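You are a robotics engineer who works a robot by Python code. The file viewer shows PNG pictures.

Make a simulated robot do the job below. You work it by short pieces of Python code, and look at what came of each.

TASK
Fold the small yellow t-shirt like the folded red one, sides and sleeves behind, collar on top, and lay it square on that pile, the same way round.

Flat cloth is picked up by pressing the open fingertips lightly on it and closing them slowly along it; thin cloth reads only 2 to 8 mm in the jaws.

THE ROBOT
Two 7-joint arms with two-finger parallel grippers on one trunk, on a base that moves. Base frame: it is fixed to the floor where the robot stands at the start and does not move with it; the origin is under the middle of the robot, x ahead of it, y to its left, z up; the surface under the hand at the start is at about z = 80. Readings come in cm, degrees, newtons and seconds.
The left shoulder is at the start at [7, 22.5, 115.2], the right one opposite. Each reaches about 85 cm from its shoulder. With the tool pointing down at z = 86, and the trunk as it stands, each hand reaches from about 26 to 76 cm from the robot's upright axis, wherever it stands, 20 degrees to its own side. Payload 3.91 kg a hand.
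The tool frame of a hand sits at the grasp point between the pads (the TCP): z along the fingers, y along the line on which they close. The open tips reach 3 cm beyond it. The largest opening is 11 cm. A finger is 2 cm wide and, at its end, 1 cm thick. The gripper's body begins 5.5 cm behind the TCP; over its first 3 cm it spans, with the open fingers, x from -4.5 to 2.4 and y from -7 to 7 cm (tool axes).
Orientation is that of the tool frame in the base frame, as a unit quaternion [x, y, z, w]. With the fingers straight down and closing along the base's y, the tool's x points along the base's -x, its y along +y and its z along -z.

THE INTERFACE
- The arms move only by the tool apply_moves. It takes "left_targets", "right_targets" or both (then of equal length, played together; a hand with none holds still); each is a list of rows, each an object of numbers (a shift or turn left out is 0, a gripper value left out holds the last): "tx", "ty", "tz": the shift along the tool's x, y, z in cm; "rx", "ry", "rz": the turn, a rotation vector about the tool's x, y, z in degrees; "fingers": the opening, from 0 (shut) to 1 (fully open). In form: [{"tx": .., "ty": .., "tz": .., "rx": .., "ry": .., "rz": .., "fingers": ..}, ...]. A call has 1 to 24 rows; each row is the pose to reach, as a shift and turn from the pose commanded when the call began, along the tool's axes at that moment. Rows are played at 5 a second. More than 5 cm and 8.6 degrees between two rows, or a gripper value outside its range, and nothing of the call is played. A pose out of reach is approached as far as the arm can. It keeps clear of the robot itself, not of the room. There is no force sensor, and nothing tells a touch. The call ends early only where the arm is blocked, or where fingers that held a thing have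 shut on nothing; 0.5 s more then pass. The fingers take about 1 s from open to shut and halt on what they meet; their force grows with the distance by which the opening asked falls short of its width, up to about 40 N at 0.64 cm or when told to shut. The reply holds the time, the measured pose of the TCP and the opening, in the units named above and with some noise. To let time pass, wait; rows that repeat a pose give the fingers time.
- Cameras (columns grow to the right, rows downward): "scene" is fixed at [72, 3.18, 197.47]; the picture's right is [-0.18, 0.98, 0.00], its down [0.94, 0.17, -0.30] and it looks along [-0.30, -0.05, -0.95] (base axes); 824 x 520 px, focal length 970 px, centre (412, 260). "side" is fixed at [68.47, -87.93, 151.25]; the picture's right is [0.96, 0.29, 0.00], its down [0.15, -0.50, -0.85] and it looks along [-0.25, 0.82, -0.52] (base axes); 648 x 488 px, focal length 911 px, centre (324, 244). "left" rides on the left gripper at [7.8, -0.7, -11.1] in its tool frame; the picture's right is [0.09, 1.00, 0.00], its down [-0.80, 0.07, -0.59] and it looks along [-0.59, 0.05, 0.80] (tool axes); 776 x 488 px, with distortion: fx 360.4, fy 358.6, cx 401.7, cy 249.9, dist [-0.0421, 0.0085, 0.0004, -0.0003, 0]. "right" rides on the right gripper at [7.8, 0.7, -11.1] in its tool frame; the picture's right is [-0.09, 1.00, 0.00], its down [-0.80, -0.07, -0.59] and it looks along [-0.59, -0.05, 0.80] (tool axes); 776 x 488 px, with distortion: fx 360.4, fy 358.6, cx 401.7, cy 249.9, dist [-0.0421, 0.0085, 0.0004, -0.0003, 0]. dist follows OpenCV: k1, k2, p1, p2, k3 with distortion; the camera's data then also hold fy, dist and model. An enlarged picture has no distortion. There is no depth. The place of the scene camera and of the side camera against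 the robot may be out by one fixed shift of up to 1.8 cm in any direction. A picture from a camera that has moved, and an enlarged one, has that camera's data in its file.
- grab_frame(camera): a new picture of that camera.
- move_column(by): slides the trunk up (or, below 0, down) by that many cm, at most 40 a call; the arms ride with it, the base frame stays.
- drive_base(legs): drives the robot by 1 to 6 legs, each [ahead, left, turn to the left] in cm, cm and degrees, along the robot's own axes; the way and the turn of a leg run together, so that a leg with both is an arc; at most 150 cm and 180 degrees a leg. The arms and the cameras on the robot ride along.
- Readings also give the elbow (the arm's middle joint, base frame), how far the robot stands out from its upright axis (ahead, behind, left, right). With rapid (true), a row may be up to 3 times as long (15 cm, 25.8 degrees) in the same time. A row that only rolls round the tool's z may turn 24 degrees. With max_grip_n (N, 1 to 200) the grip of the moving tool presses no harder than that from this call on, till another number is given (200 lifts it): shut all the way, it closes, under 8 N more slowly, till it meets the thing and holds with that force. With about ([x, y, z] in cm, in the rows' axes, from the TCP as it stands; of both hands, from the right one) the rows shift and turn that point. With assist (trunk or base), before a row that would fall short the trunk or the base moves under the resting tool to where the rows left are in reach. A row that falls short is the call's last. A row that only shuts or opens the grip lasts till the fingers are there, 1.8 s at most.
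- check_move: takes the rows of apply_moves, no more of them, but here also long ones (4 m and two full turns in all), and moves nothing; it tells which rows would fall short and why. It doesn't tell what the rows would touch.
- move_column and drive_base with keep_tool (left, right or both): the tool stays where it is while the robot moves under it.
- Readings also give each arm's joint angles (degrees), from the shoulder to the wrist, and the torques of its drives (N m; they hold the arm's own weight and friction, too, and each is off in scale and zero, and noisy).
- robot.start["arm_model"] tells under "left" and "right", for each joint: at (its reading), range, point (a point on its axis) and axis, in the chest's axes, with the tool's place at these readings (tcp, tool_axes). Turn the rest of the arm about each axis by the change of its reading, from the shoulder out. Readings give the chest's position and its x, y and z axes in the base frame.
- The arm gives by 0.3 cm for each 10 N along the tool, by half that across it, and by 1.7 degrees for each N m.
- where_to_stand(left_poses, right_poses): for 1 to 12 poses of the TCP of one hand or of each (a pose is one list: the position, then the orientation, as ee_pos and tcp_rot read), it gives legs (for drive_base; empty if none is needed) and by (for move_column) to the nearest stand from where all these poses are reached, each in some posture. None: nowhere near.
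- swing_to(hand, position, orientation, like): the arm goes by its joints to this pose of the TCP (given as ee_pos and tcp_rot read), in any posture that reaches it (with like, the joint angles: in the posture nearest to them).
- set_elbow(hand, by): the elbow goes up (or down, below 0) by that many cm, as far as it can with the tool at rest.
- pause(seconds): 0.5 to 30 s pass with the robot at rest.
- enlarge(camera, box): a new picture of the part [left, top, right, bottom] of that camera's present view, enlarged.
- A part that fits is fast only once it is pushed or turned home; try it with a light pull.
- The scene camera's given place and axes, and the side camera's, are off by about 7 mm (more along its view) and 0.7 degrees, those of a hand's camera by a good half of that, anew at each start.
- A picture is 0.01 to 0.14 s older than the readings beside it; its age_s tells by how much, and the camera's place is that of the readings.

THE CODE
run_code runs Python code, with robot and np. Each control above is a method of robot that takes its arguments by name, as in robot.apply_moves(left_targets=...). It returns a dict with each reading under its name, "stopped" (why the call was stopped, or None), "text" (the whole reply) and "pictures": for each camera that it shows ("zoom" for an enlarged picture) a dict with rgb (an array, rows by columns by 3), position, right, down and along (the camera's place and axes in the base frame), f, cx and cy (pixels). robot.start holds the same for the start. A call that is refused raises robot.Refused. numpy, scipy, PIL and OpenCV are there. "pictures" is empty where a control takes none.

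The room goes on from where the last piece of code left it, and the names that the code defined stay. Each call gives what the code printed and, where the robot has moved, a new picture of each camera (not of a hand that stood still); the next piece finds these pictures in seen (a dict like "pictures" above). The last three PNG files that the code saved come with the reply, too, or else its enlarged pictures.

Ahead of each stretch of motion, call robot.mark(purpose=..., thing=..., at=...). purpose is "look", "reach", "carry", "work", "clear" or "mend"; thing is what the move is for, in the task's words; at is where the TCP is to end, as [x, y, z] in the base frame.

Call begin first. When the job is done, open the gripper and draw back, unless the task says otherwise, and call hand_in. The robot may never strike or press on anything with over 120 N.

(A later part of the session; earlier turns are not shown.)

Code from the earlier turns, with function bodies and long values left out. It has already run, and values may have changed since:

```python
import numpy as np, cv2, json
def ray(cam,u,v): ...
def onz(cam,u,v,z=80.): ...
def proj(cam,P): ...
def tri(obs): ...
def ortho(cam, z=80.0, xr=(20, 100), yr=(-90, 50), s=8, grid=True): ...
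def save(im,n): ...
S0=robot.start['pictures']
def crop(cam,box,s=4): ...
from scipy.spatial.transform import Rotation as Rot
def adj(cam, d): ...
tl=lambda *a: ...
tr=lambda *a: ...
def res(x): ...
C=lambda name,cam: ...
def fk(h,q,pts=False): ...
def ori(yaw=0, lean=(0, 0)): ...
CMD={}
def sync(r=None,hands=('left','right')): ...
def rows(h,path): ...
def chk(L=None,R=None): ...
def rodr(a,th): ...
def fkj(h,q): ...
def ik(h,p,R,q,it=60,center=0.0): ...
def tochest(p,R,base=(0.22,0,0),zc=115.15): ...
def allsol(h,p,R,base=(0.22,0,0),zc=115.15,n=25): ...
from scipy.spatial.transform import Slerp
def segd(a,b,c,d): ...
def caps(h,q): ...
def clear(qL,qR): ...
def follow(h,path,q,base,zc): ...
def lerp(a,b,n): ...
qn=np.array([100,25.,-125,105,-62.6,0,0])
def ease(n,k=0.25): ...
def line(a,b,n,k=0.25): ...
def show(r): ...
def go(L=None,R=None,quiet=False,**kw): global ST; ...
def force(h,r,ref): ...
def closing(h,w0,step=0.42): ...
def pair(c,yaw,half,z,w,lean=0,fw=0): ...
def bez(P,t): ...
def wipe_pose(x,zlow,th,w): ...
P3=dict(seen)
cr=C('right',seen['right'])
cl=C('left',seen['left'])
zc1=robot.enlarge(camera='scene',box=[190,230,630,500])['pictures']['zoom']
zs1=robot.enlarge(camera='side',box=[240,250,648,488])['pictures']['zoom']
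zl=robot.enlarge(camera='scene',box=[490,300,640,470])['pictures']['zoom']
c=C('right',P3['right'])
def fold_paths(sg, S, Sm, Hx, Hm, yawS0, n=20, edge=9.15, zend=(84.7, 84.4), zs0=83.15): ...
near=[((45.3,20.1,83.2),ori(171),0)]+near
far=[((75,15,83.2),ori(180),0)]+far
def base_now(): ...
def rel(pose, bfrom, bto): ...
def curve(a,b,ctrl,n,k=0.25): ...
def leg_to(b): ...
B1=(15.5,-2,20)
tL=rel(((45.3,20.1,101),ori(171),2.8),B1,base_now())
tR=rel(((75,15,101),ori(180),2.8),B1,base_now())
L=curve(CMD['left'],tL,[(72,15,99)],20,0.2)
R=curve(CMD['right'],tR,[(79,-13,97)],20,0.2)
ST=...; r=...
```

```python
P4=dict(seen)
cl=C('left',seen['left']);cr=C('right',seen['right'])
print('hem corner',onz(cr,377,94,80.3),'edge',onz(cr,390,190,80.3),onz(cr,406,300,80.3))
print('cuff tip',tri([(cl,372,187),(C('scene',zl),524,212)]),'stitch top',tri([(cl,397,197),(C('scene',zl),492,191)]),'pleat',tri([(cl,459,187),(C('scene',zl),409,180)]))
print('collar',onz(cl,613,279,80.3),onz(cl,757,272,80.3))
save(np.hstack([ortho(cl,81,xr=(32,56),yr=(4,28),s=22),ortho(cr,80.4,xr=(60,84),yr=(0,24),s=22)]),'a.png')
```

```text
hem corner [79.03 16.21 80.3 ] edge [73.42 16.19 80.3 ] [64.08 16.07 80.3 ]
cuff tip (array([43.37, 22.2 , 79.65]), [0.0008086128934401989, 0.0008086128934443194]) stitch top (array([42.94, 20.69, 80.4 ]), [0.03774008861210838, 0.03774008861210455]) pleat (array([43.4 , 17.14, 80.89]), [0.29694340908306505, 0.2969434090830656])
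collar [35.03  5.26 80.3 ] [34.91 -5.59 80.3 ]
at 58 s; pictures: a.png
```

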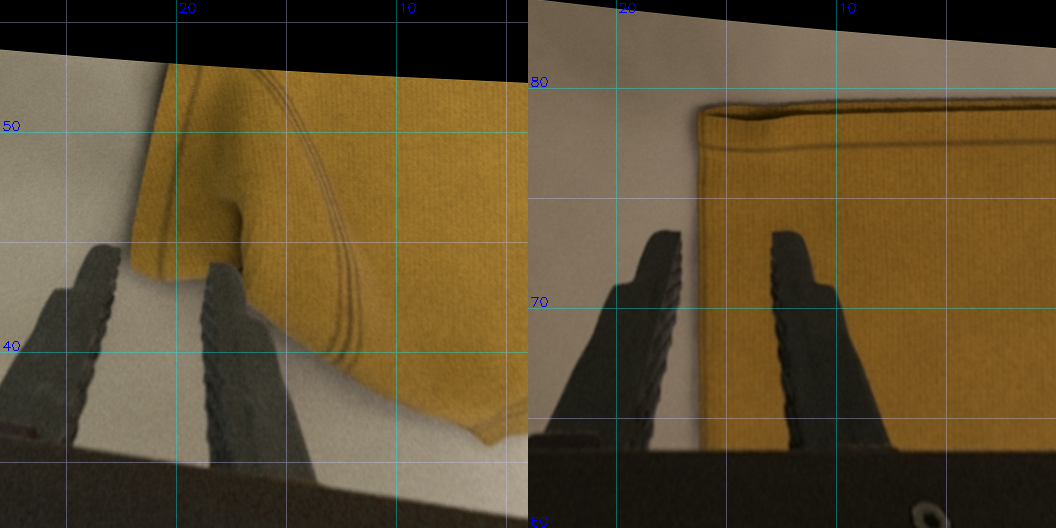

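```python
sL=np.array([45.3,20.05]);hR=np.array([75.5,14.45])
L=curve(CMD['left'],((*sL,83.15),ori(171),2.8),[(*sL,86)],8);R=curve(CMD['right'],((*hR,83.15),ori(180),2.6),[(*hR,86)],8)
near,far=fold_paths(1,(45.3,20.05),(46.5,22.1),75.5,13.3,-9,n=14)
r=chk(L+near,R+far)
if 'fall short' not in r['text']:
    robot.mark(purpose='reach',thing='left sleeve and hem corner of the yellow t-shirt',at=[*sL,83.15])
    ref=ST; r=go(L,R); print(force('left',r,ref),force('right',r,ref))
```

```text
every row is in reach
t 59.5 stopped None base [15.84, -1.48, 19.6] chest [16.14, -1.21, 118.16]
  left [45.38, 20.06, 83.32] d [0.08 0.01 0.17] w 2.85 q [108.5, 25.3, -128.0, 122.8, -56.1, -1.3, -27.2] tq [11.09, 0.37, 4.29, 0.69, 0.11, 0.12, 0.04]
  right [75.52, 14.45, 83.26] d [0.02 0.   0.11] w 2.51 q [94.0, -3.3, -127.8, 44.9, -63.8, 28.9, -16.6] tq [16.45, -0.71, 3.03, -3.95, 0.01, -0.05, -0.02]
[ 2.81 -0.24  0.29] [1.74 0.26 1.39]
at 59 s; pictures: scene, right, left, side
```

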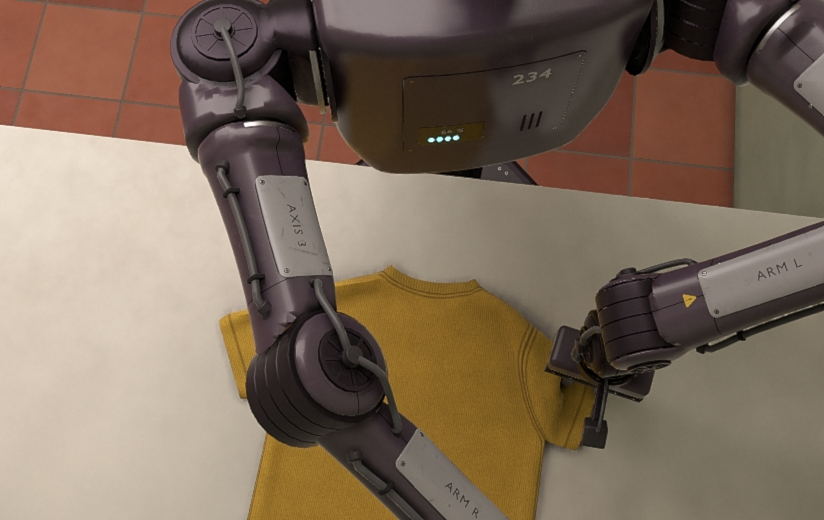

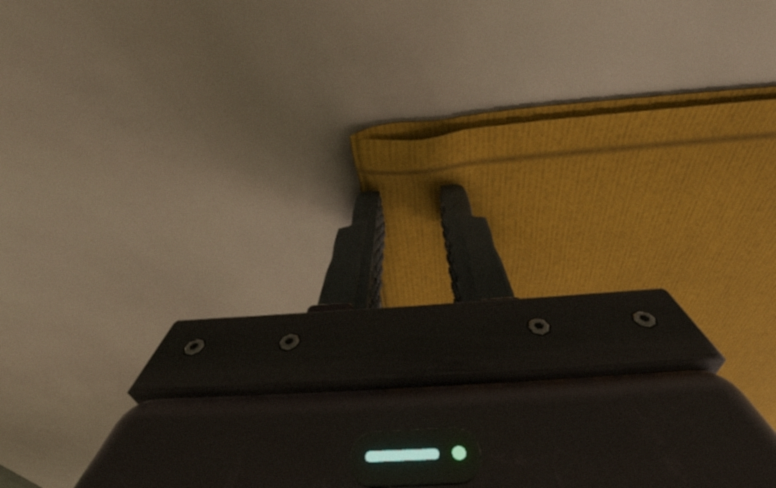

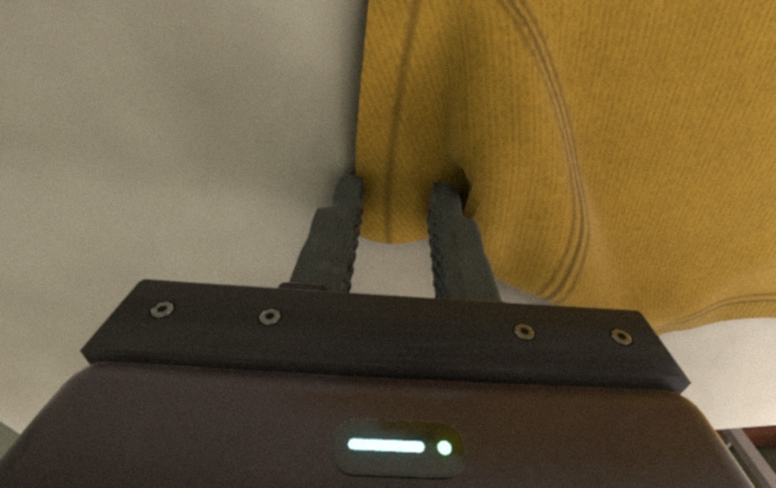

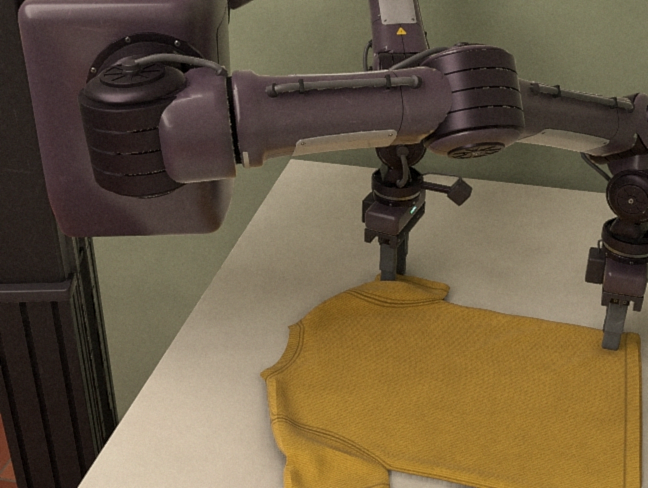

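```python
def closing(h,n=3):
    p,R,w0=CMD[h]; return [(p,R,w) for w in list(np.linspace(w0,1.3,n+1)[1:])+[0]]
robot.mark(purpose='work',thing='pinch the left sleeve and side of the yellow t-shirt',at=[*sL,83.15])
r=go(closing('left'),closing('right'))
robot.enlarge(camera='right',box=[300,100,520,300]);robot.enlarge(camera='left',box=[290,100,510,300])
```

```text
t 65.8 stopped None base [15.84, -1.48, 19.6] chest [16.16, -1.28, 118.15]
  left [45.41, 20.01, 83.32] d [ 0.11 -0.04  0.17] w 0.38 q [108.5, 25.6, -128.0, 122.7, -56.0, -0.9, -27.6] tq [11.64, 0.59, 3.3, 0.57, -0.57, -0.08, 0.09]
  right [75.54, 14.4, 83.32] d [ 0.04 -0.05  0.17] w 0.38 q [94.1, -3.4, -127.8, 45.0, -64.0, 28.6, -16.3] tq [15.25, -0.87, 3.83, -3.58, 0.29, -0.03, 0.04]
at 66 s; pictures: scene, right, left, side, 063_zoom.png, 064_zoom.png
```

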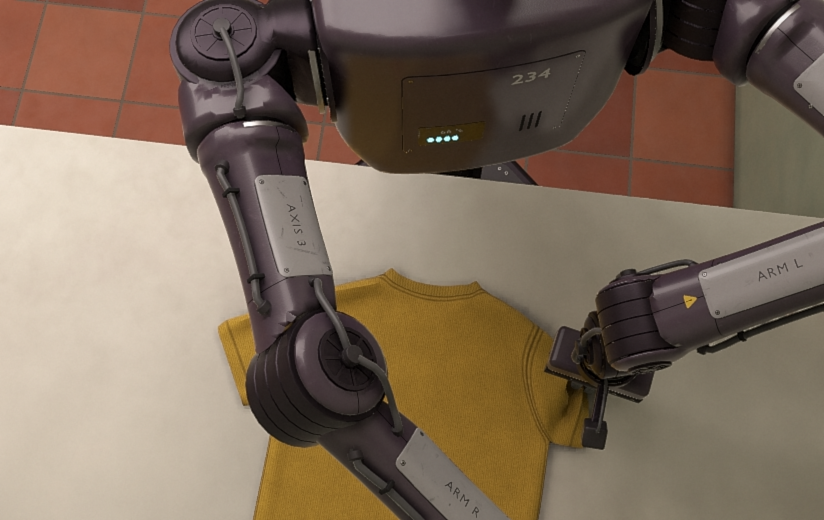

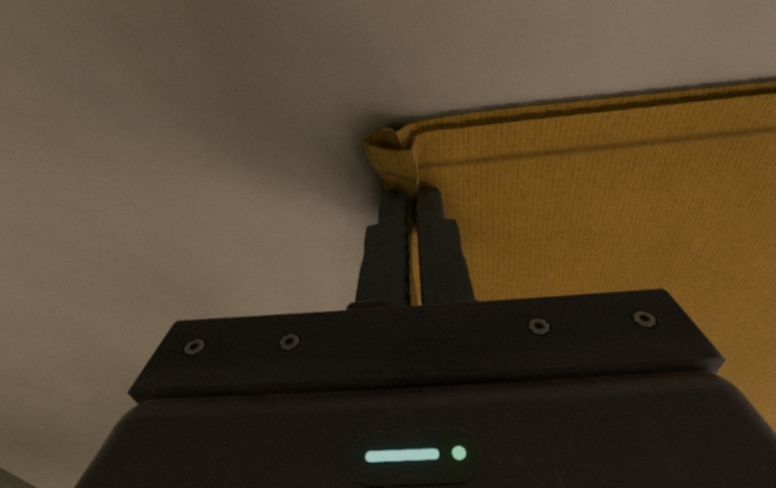

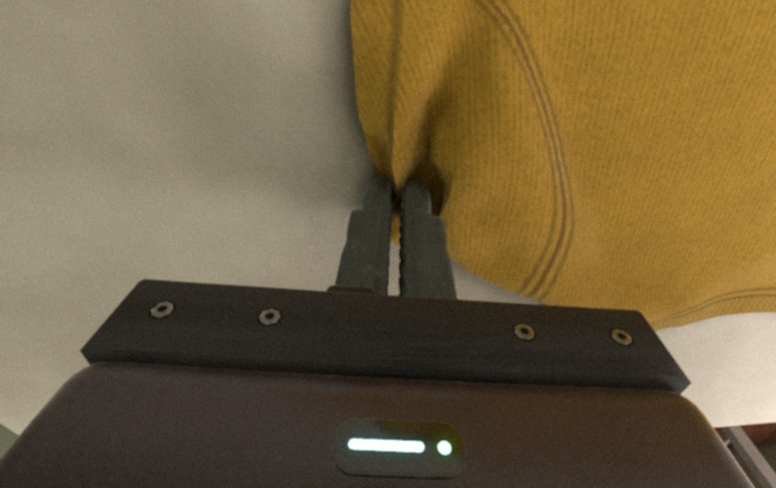

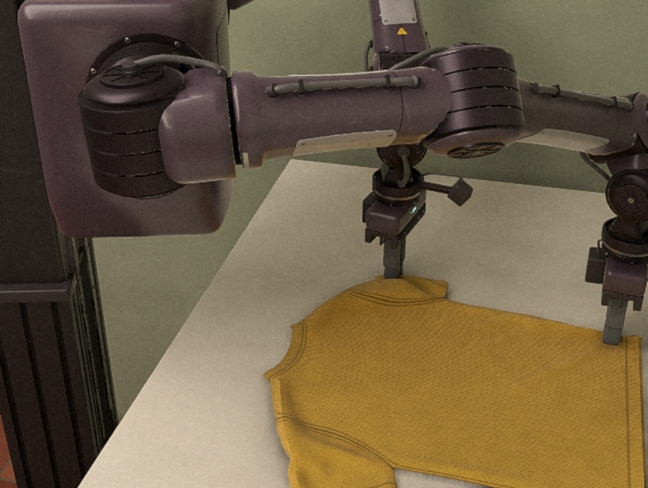

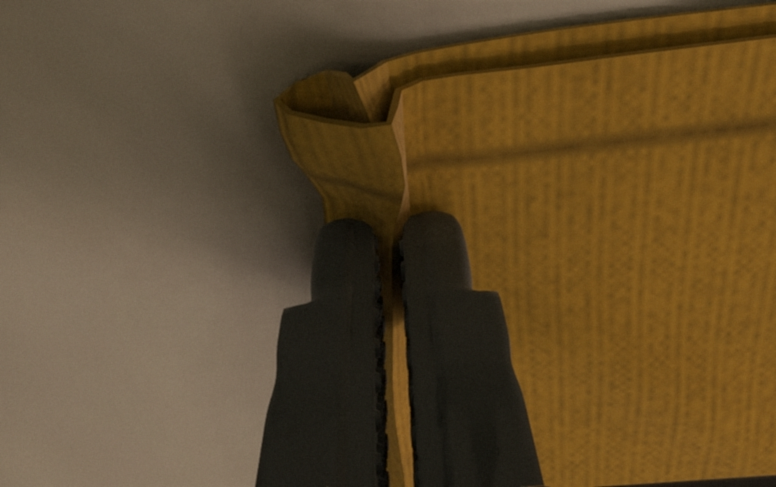

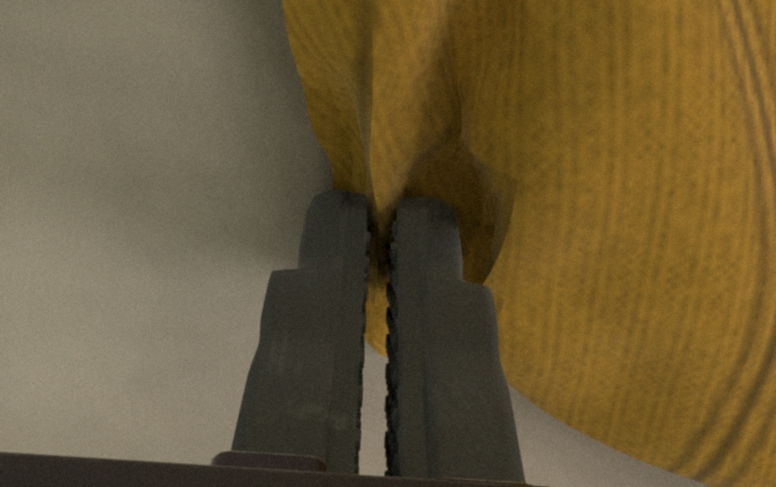

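```python
def mask_y(im):
    hsv=cv2.cvtColor(np.ascontiguousarray(im),cv2.COLOR_RGB2HSV)
    return ((hsv[...,0]>=14)&(hsv[...,0]<=30)&(hsv[...,1]>150)&(hsv[...,2]>50))
def edges(cam,xs,z=80.4,yr=(-30,30),xr=(28,86)):
    s=10; im=ortho(cam,z,xr=xr,yr=yr,s=s,grid=False); m=mask_y(im); out=[]
    for x in xs:
        i=np.where(m[int((xr[1]-x)*s)])[0]
        out.append((x,round(yr[1]-i.min()/s,1),round(yr[1]-i.max()/s,1)) if len(i) else (x,None,None))
    return out
cc=C('scene',seen['scene']);cs=C('side',seen['side'])
print(edges(cc,[56,58,60,62,64]));print(edges(cs,[56,60,64,68,72,76]))
print('before',edges(C('scene',P4['scene']),[56,58,60,62,64]),edges(C('side',P4['side']),[56,60,64,68,72,76]))
print(onz(cc,390,268,80.3),onz(cc,478,282,80.3))
```

```text
[(56, np.float64(16.7), np.float64(4.0)), (58, np.float64(16.8), np.float64(6.7)), (60, np.float64(16.8), np.float64(-15.8)), (62, np.float64(16.7), np.float64(-15.7)), (64, np.float64(-1.0), np.float64(-15.7))]
[(56, np.float64(16.4), np.float64(-16.1)), (60, np.float64(16.3), np.float64(-15.9)), (64, np.float64(16.3), np.float64(-15.8)), (68, np.float64(16.0), np.float64(-15.0)), (72, np.float64(15.7), np.float64(-13.8)), (76, np.float64(12.8), np.float64(-12.6))]
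before [(56, np.float64(16.3), np.float64(6.1)), (58, np.float64(16.3), np.float64(-16.1)), (60, np.float64(16.3), np.float64(-16.3)), (62, np.float64(16.3), np.float64(-16.3)), (64, np.float64(0.2), np.float64(-16.2))] [(56, np.float64(15.8), np.float64(-16.6)), (60, np.float64(16.0), np.float64(-16.5)), (64, np.float64(15.8), np.float64(-16.3)), (68, np.float64(15.7), np.float64(-15.0)), (72, np.float64(16.1), np.float64(-13.8)), (76, np.float64(15.7), np.float64(-12.6))]
[35.34 -5.6  80.3 ] [35.21  5.57 80.3 ]
at 66 s; pictures: none, as the robot has not moved
```

```python
def fold_pose(sg,t,p0,xm,m,cy,zend,yaw0,yaw1,edge=9.15,zs0=83.15,flat=0.12,up=0.2):
    r=m-edge-0.35; a=np.pi*t; b=min(1,t/0.3); b=b*b*(3-2*b)
    y=edge+(r+0.35*abs(np.cos(a))*(1 if t<.5 else -2))*np.cos(a)
    z=zs0+(r+up)*np.sin(a)*(1-flat*t)+(zend-zs0)*t
    p=np.array([xm,cy+sg*y,z]); p[:2]+=(1-b)*(np.array(p0)-[xm,cy+sg*(edge+r+0.35)])
    return (p,ori(yaw0*(1-t)+yaw1*t),0)
fN=lambda t:fold_pose(1,t,sL,46.5,22.3,0.22,84.8,171,205)
fF=lambda t:fold_pose(1,t,hR,75.4,13.4,0.85,84.5,180,181,flat=0,up=0.0)
ts=ease(20,0.15)*0.85
L=[fN(t) for t in ts];R=[fF(t) for t in ts]
print(np.array([np.r_[a[0],b[0]] for a,b in zip(L,R)]),fN(1)[0],fF(1)[0])
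r=chk(L,R)
if 'fall short' not in r['text']:
    robot.mark(purpose='work',thing='fold the left side and sleeve of the yellow t-shirt behind',at=list(fN(1)[0]))
    r=go(L,R)
```

```text
[[45.3  20.05 83.5  75.5  14.45 83.26]
 [45.34 20.06 84.56 75.5  14.42 83.6 ]
 [45.49 20.06 86.28 75.48 14.29 84.16]
 [45.75 19.95 88.26 75.46 14.03 84.81]
 [46.05 19.61 90.09 75.44 13.65 85.42]
 [46.31 18.92 91.74 75.42 13.2  85.99]
 [46.48 17.78 93.16 75.4  12.68 86.49]
 [46.5  16.15 94.34 75.4  12.13 86.91]
 [46.5  14.32 95.24 75.4  11.54 87.26]
 [46.5  12.38 95.85 75.4  10.93 87.52]
 [46.5  10.38 96.15 75.4  10.31 87.68]
 [46.5   8.37 96.16 75.4   9.7  87.75]
 [46.5   6.42 95.87 75.4   9.13 87.72]
 [46.5   4.57 95.29 75.4   8.61 87.6 ]
 [46.5   2.87 94.45 75.4   8.15 87.39]
 [46.5   1.35 93.37 75.4   7.76 87.09]
 [46.5   0.04 92.09 75.4   7.44 86.73]
 [46.5  -0.87 90.88 75.4   7.22 86.38]
 [46.5  -1.34 90.12 75.4   7.11 86.15]
 [46.5  -1.48 89.85 75.4   7.08 86.07]] [46.5  -2.73 84.8 ] [75.4  6.8 84.5]
every row is in reach
t 71.0 stopped None base [15.84, -1.48, 19.6] chest [16.32, -1.34, 118.17]
  left [46.43, -1.4, 89.79] d [-0.07  0.08 -0.06] w 0.38 q [110.0, -10.0, -106.7, 107.8, -65.2, 12.3, 27.5] tq [11.88, 3.79, 6.31, -1.3, -0.2, 0.07, 0.08]
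  right [75.42, 7.1, 85.98] d [ 0.02  0.02 -0.09] w 0.38 q [101.0, 13.6, -123.8, 66.8, -64.8, 21.5, -16.4] tq [17.0, -0.62, 6.27, -3.05, -0.15, -0.19, 0.06]
at 71 s; pictures: scene, right, left, side
```

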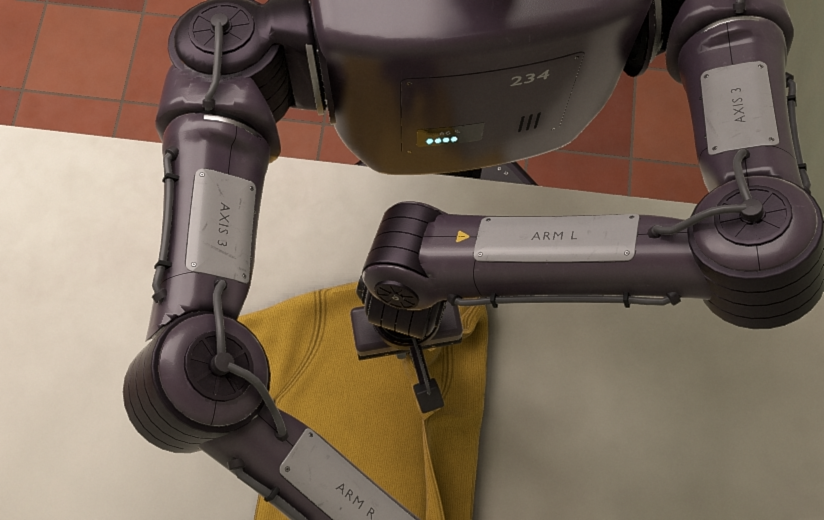

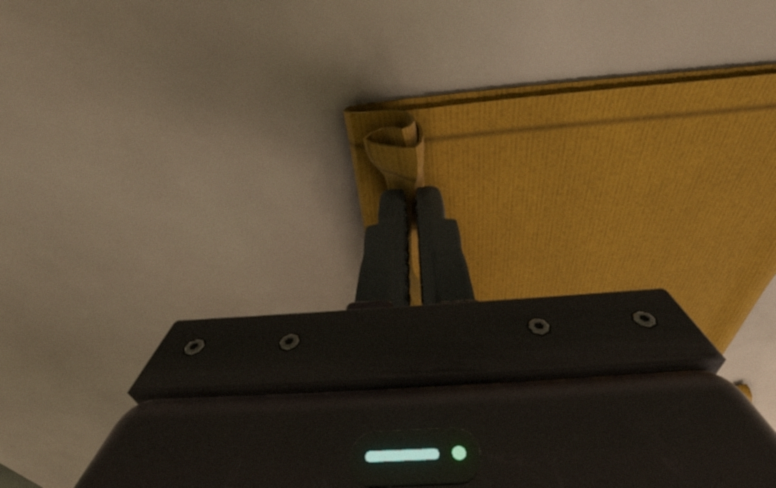

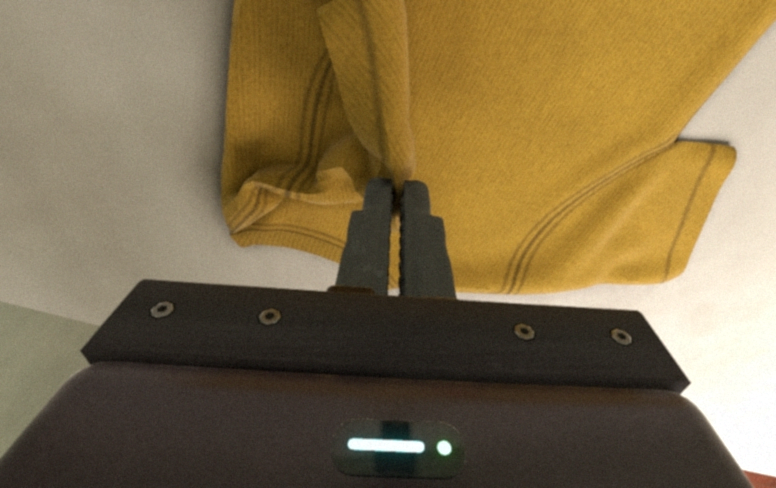

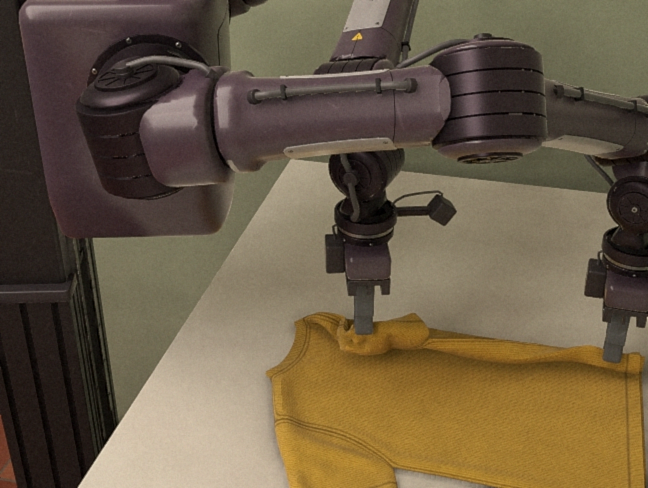

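```python
P5=dict(seen)
cl=C('left',seen['left']);cr=C('right',seen['right']);cc=C('scene',seen['scene']);cs=C('side',seen['side'])
za=robot.enlarge(camera='left',box=[190,0,500,300])['pictures']['zoom']
zb=robot.enlarge(camera='side',box=[250,280,470,440])['pictures']['zoom']
save(np.hstack([ortho(cl,80.8,xr=(30,84),yr=(-28,14),s=12),ortho(cc,80.8,xr=(30,84),yr=(-28,14),s=12),ortho(cr,80.8,xr=(30,84),yr=(-18,14),s=12)]),'a.png')
save(za['rgb'],'b.png');save(zb['rgb'],'c.png')
```

```text
at 71 s; pictures: a.png, b.png, c.png
```

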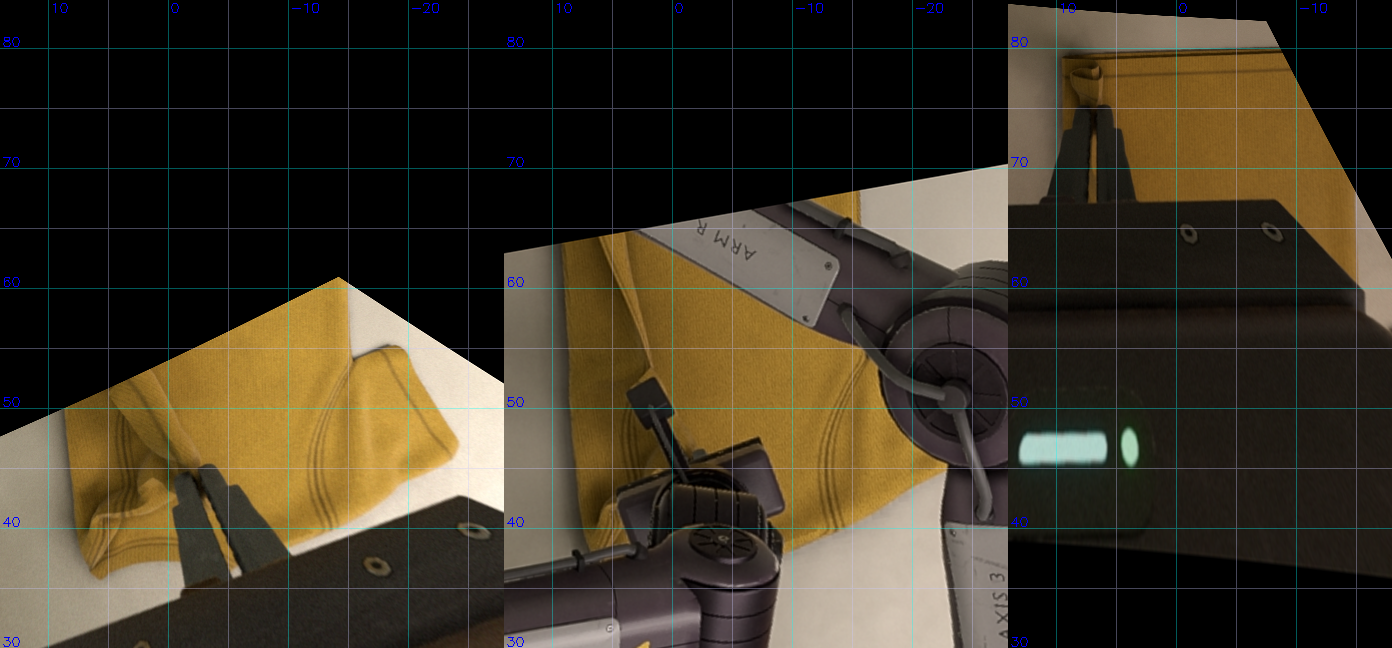

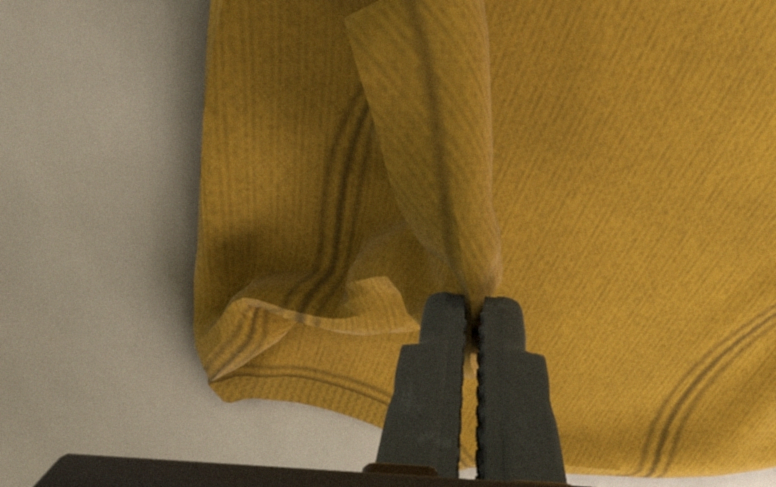

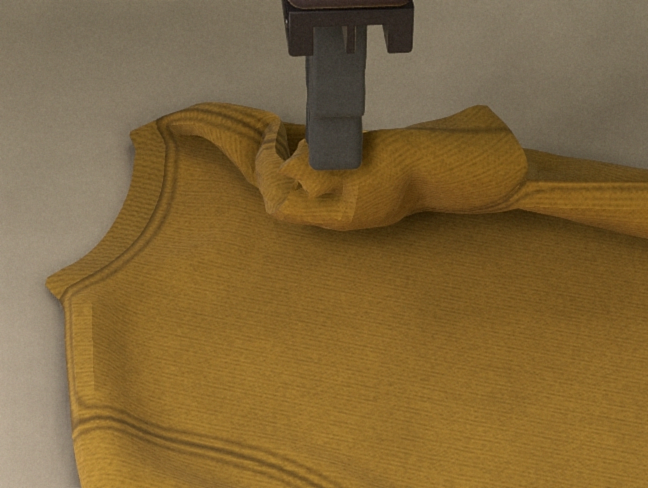

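```python
print('R collar',onz(C('side',zb),46,284,80.3),'L collar',onz(C('side',zb),130,132,80.3),onz(C('left',za),225,402,80.3))
print(edges(cc,[52,56,60,62,67]),edges(cs,[56,60,64]),edges(cl,[56,58]))
L=curve(CMD['left'],((46.8,12.0,94.6),ori(180,(-24,0)),0),[(46.6,4,93.5)],14,0.25)
R=curve(CMD['right'],((75.6,12.2,86.3),ori(180),0),[(75.5,9.5,86.8)],14,0.25)
L2=curve(L[-1],((47.1,-1.8,84.8),ori(210),0),[(47,8,87)],8);R2=curve(R[-1],((75.7,7.7,84.5),ori(181),0),[(75.6,10,85)],8)
r=chk(L+L2,R+R2)
print('tip',L[-1][0]+3*L[-1][1][:,2])
```

```text
R collar [35.48 -5.45 80.3 ] L collar [35.39  5.76 80.3 ] [35.24  5.79 80.3 ]
[(52, np.float64(8.5), np.float64(-17.4)), (56, np.float64(8.6), np.float64(-12.6)), (60, np.float64(8.9), np.float64(-5.1)), (62, np.float64(9.0), np.float64(-1.5)), (67, np.float64(-12.6), np.float64(-15.5))] [(56, np.float64(9.6), np.float64(-16.1)), (60, np.float64(9.8), np.float64(-15.9)), (64, np.float64(10.0), np.float64(-15.9))] [(56, np.float64(-4.2), np.float64(-15.3)), (58, np.float64(-8.2), np.float64(-15.2))]
every row is in reach
tip [45.58 12.   91.86]
at 71 s; pictures: scene, side
```

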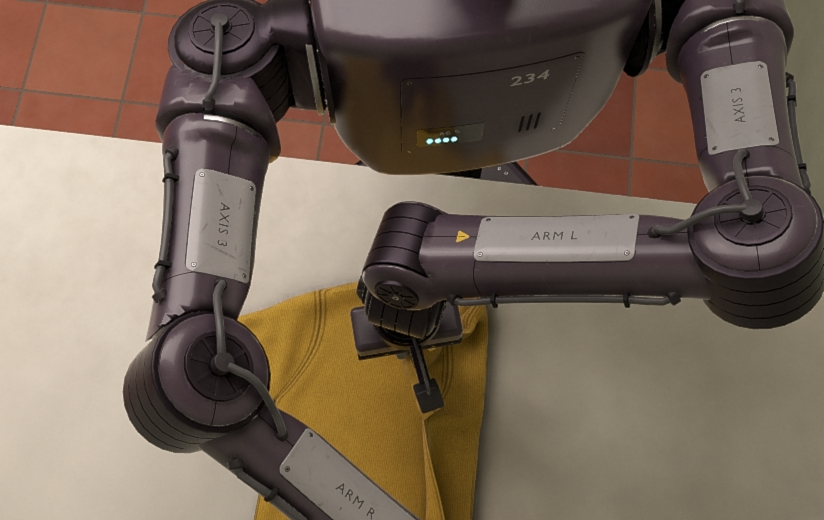

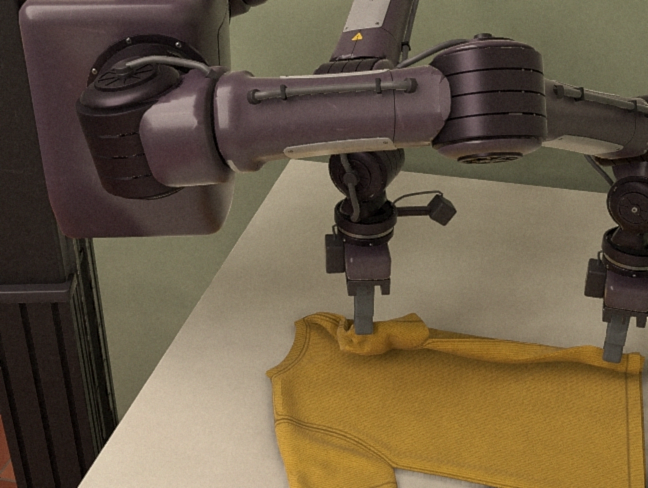

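```python
L=curve(CMD['left'],((47.5,11.9,94.7),ori(180,(-24,0)),0),[(46.8,4,93.5)],14,0.25)
R=curve(CMD['right'],((75.5,12.2,86.3),ori(180),0),[(75.5,9.5,86.8)],14,0.25)
robot.mark(purpose='mend',thing='puckered left fold of the yellow t-shirt',at=list(L[-1][0]))
r=go(L,R)
zb=robot.enlarge(camera='side',box=[250,200,500,420])['pictures']['zoom']
```

```text
t 74.7 stopped None base [15.84, -1.48, 19.6] chest [16.33, -1.26, 118.23]
  left [47.52, 11.9, 94.63] d [ 0.02  0.   -0.07] w 0.38 q [116.9, 6.5, -116.3, 103.2, -69.5, 43.7, -18.4] tq [14.77, 2.36, 5.6, -2.0, -0.47, 0.51, 0.07]
  right [75.48, 12.25, 86.23] d [-0.02  0.05 -0.07] w 0.38 q [98.6, 3.5, -123.8, 54.8, -66.4, 25.7, -16.1] tq [18.08, -0.96, 4.83, -3.89, -0.19, 0.04, 0.01]
at 75 s; pictures: scene, right, left, side, 074_zoom.png
```

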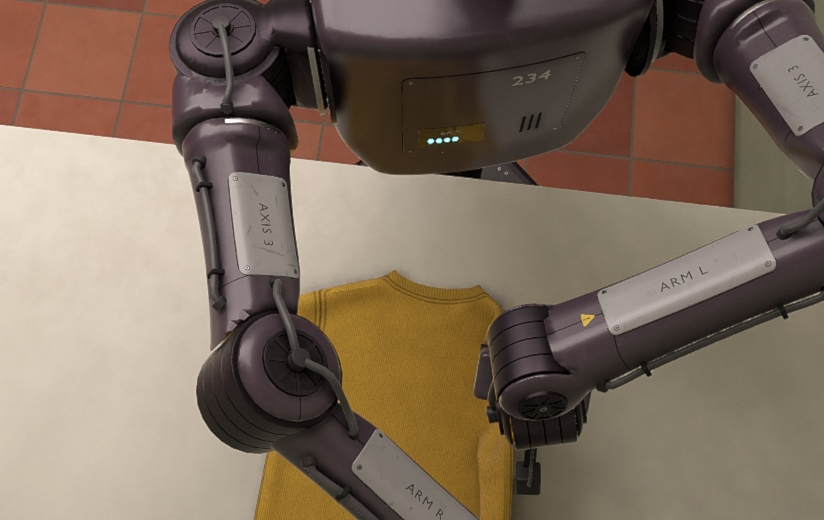

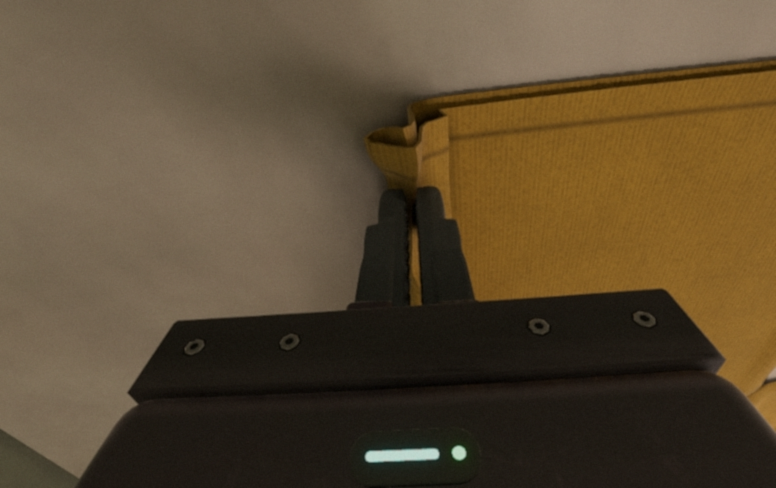

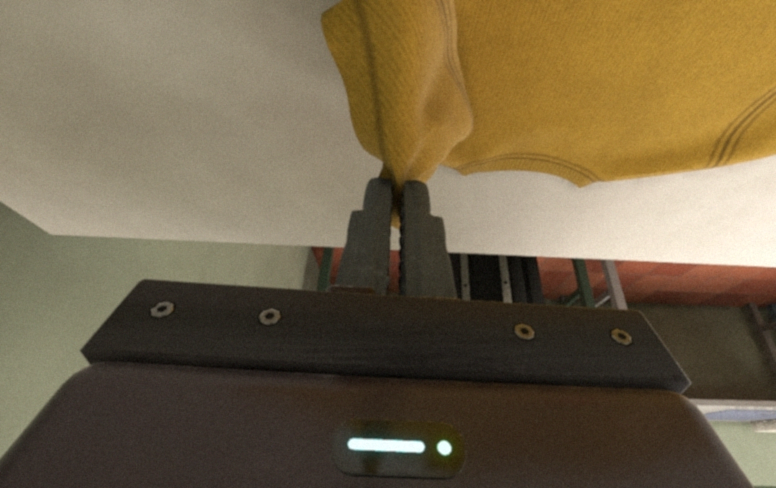

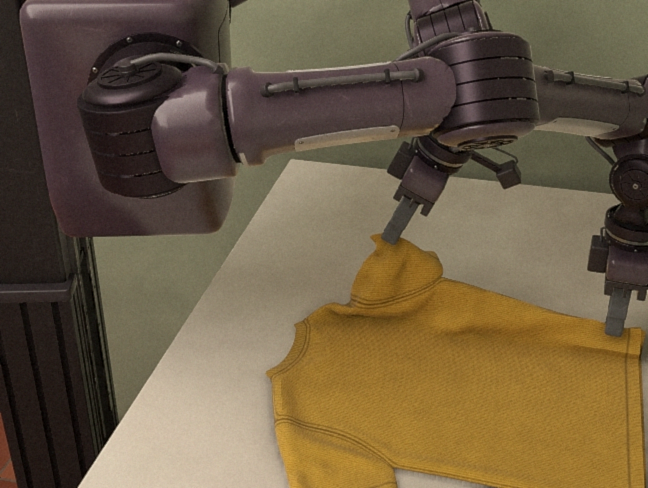

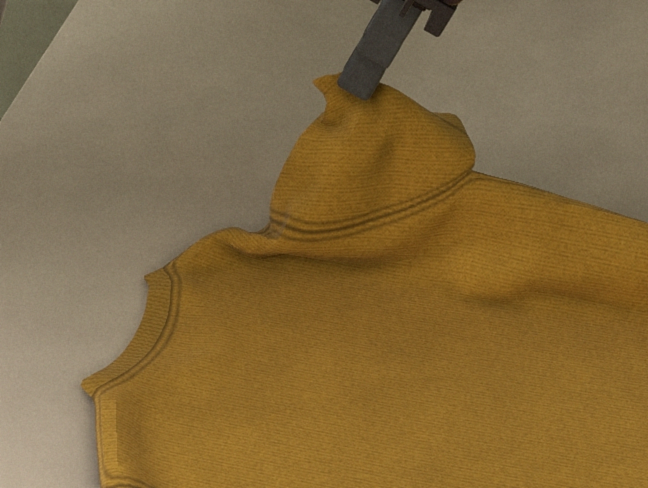

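```python
def attip(tip,R,w=0): return (np.array(tip,float)-3*R[:,2],R,w)
L=line(CMD['left'],attip((47.4,17.2,90.4),ori(170,(-20,-8))),8)
R=line(CMD['right'],((75.6,13.6,85.3),ori(180),0),8)
r=chk(L,R)
if 'fall short' not in r['text']:
    robot.mark(purpose='mend',thing='puckered left shoulder of the yellow t-shirt',at=list(L[-1][0]))
    r=go(L,R)
    zb=robot.enlarge(camera='side',box=[250,200,500,420])['pictures']['zoom']
```

```text
every row is in reach
t 76.6 stopped None base [15.84, -1.48, 19.6] chest [16.31, -1.18, 118.23]
  left [48.38, 17.69, 93.1] d [-0.04  0.08 -0.09] w 0.38 q [117.2, 19.9, -122.0, 107.7, -63.1, 39.1, -35.5] tq [14.61, 1.15, 5.75, -1.76, -0.16, 0.49, 0.02]
  right [75.57, 13.66, 85.17] d [-0.03  0.06 -0.13] w 0.38 q [96.5, -0.1, -125.0, 49.6, -65.9, 27.0, -16.8] tq [17.73, 0.13, 4.52, -3.76, -0.11, -0.09, 0.13]
at 77 s; pictures: scene, right, left, side, 078_zoom.png
```

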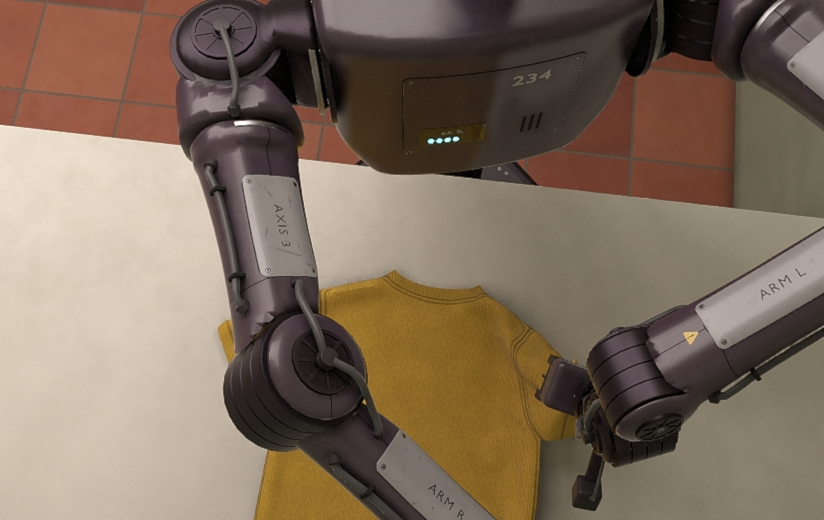

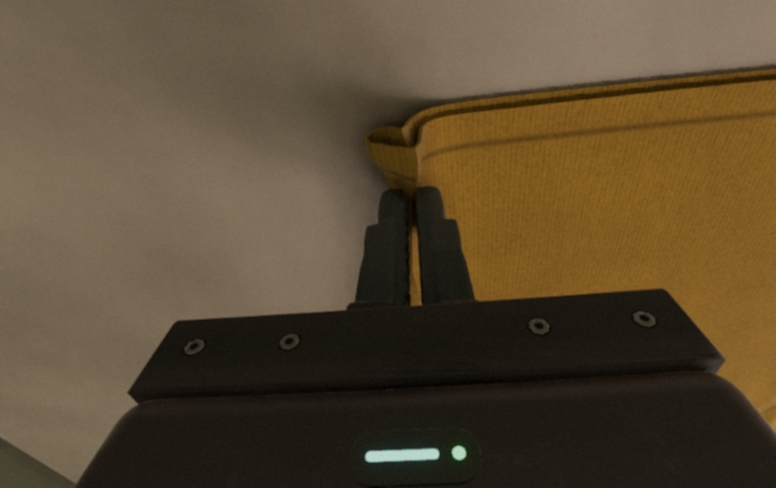

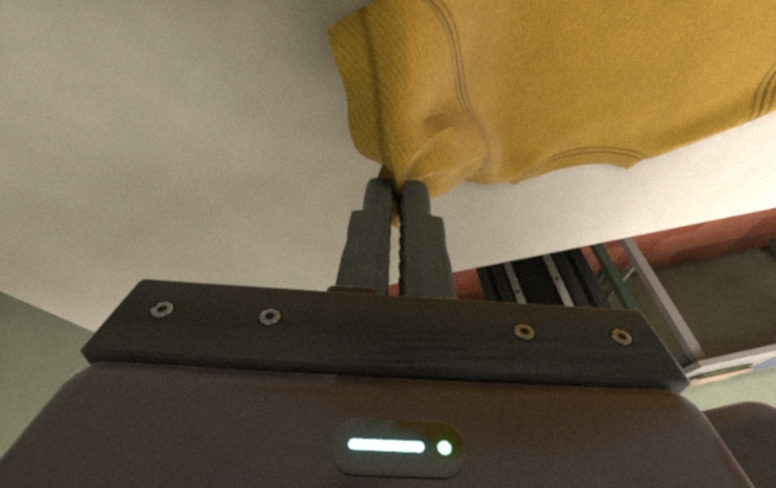

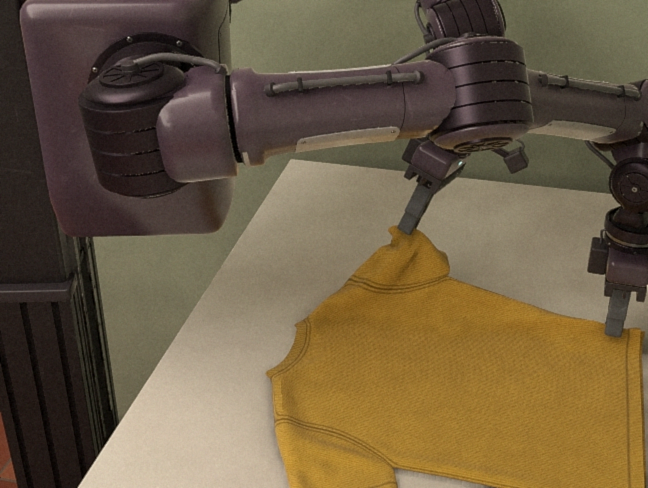

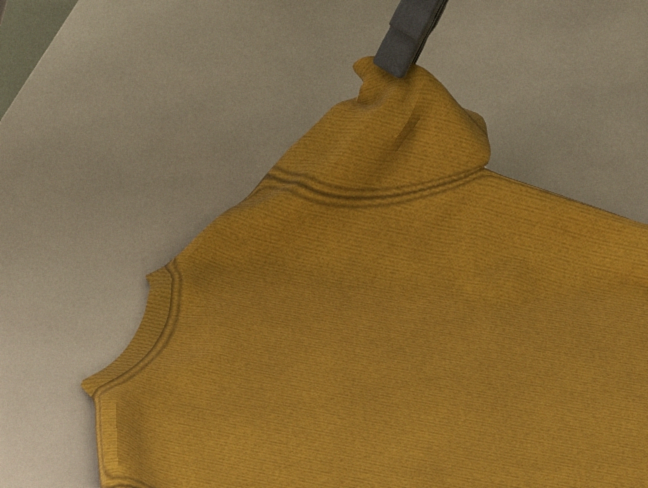

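```python
from scipy.interpolate import CubicSpline, PchipInterpolator
def spline(keys,n,k=0.2,ts=None):
    # keys: rows of (tip x,y,z, yaw, lean x, lean y, width)
    K=np.array(keys,float); ts=np.linspace(0,1,len(K)) if ts is None else ts
    f=PchipInterpolator(ts,K,axis=0); return [attip(v[:3],ori(v[3],(v[4],v[5])),max(0,v[6])) for v in f(np.clip(ease(n,k),0,1))]
L=spline([(47.4,17.2,90.4,170,-20,-8,0),(46.7,11,90.8,180,-24,0,0),(46.4,5,86.8,195,-15,0,0),(46.4,-1.8,82.0,210,-3,0,0)],18)
R=spline([(75.6,13.6,82.3,180,0,0,0),(75.5,11.6,82.9,180,0,0,0),(75.5,9.5,82.4,180,0,0,0),(75.5,7.8,81.5,181,0,0,0)],18)
r=chk(L,R)
if 'fall short' not in r['text']:
    robot.mark(purpose='work',thing='fold the left side and sleeve of the yellow t-shirt behind',at=list(L[-1][0]))
    r=go(L,R)
    zb=robot.enlarge(camera='side',box=[250,260,648,460])['pictures']['zoom']
    cl=C('left',r['pictures']['left']) if 'left' in r['pictures'] else None
```

```text
every row is in reach
t 81.7 stopped None base [15.84, -1.48, 19.6] chest [16.33, -1.36, 118.22]
  left [46.6, -1.79, 84.92] d [ 0.04  0.01 -0.08] w 0.34 q [101.4, -12.2, -111.0, 101.3, -65.0, 9.4, 33.2] tq [12.64, 2.87, 6.6, 0.27, -0.19, 0.18, 0.09]
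  right [75.51, 7.75, 84.41] d [ 0.01 -0.05 -0.09] w 0.38 q [98.4, 11.7, -123.6, 63.5, -64.5, 21.0, -17.2] tq [17.46, -0.05, 5.38, -3.45, -0.24, -0.03, -0.02]
at 82 s; pictures: scene, right, left, side, 082_zoom.png
```

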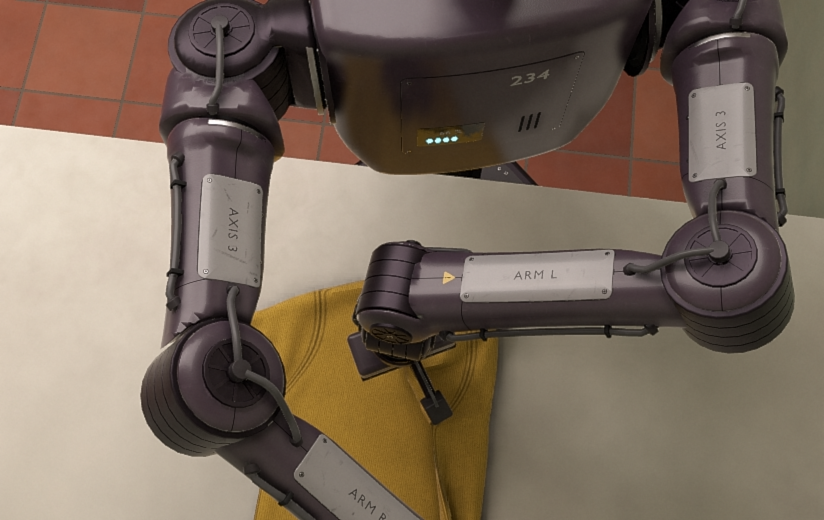

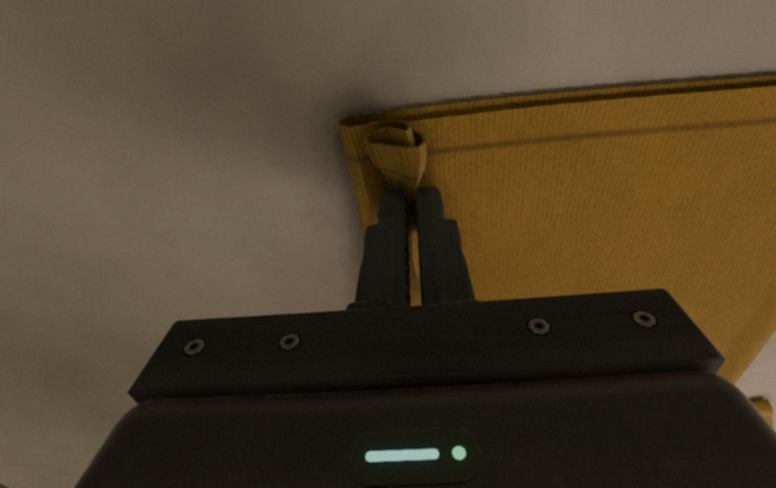

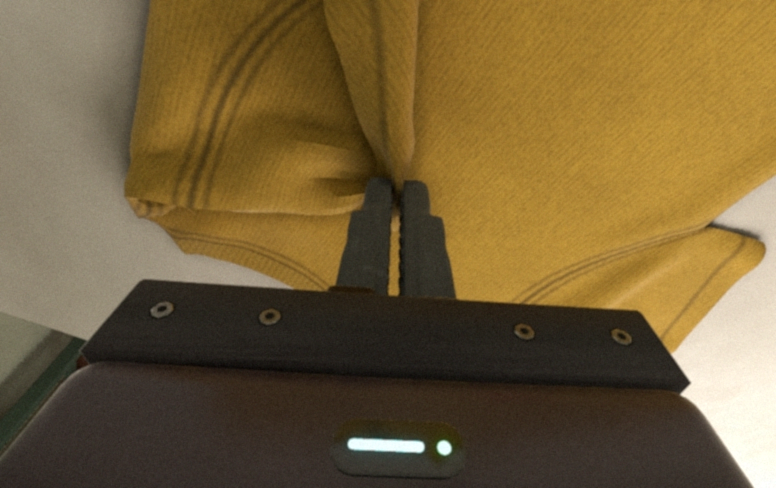

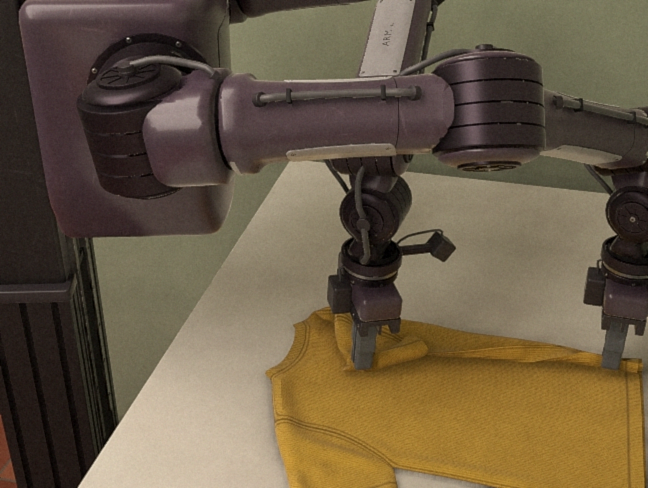

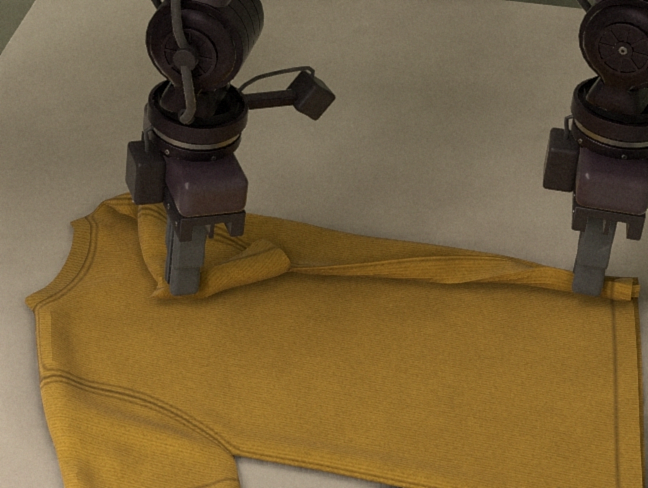

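```python
P6=dict(seen)
cl=C('left',seen['left']);cr=C('right',seen['right']);cc=C('scene',seen['scene']);cs=C('side',seen['side'])
print(edges(cc,[44,48,52,56,60,62],z=80.8),edges(cc,[67])); print(edges(cl,[39,41,43,45],z=80.8)); print(edges(cr,[70,74,78],z=80.6))
save(np.hstack([ortho(cl,80.8,xr=(30,84),yr=(-28,14),s=12),ortho(cc,80.8,xr=(30,84),yr=(-28,14),s=12),ortho(cr,80.8,xr=(30,84),yr=(-18,14),s=12)]),'a.png')
```

```text
[(44, np.float64(9.2), np.float64(-20.7)), (48, np.float64(9.4), np.float64(-17.6)), (52, np.float64(9.3), np.float64(-15.3)), (56, np.float64(9.7), np.float64(-11.7)), (60, np.float64(9.9), np.float64(-4.1)), (62, np.float64(10.0), np.float64(-0.8))] [(67, np.float64(-11.2), np.float64(-15.5))]
[(39, np.float64(9.0), np.float64(-22.7)), (41, np.float64(9.1), np.float64(-26.5)), (43, np.float64(9.2), np.float64(-28.3)), (45, np.float64(9.3), np.float64(-13.0))]
[(70, np.float64(7.8), np.float64(-12.2)), (74, np.float64(9.9), np.float64(-10.1)), (78, np.float64(10.1), np.float64(-7.9))]
at 82 s; pictures: a.png
```

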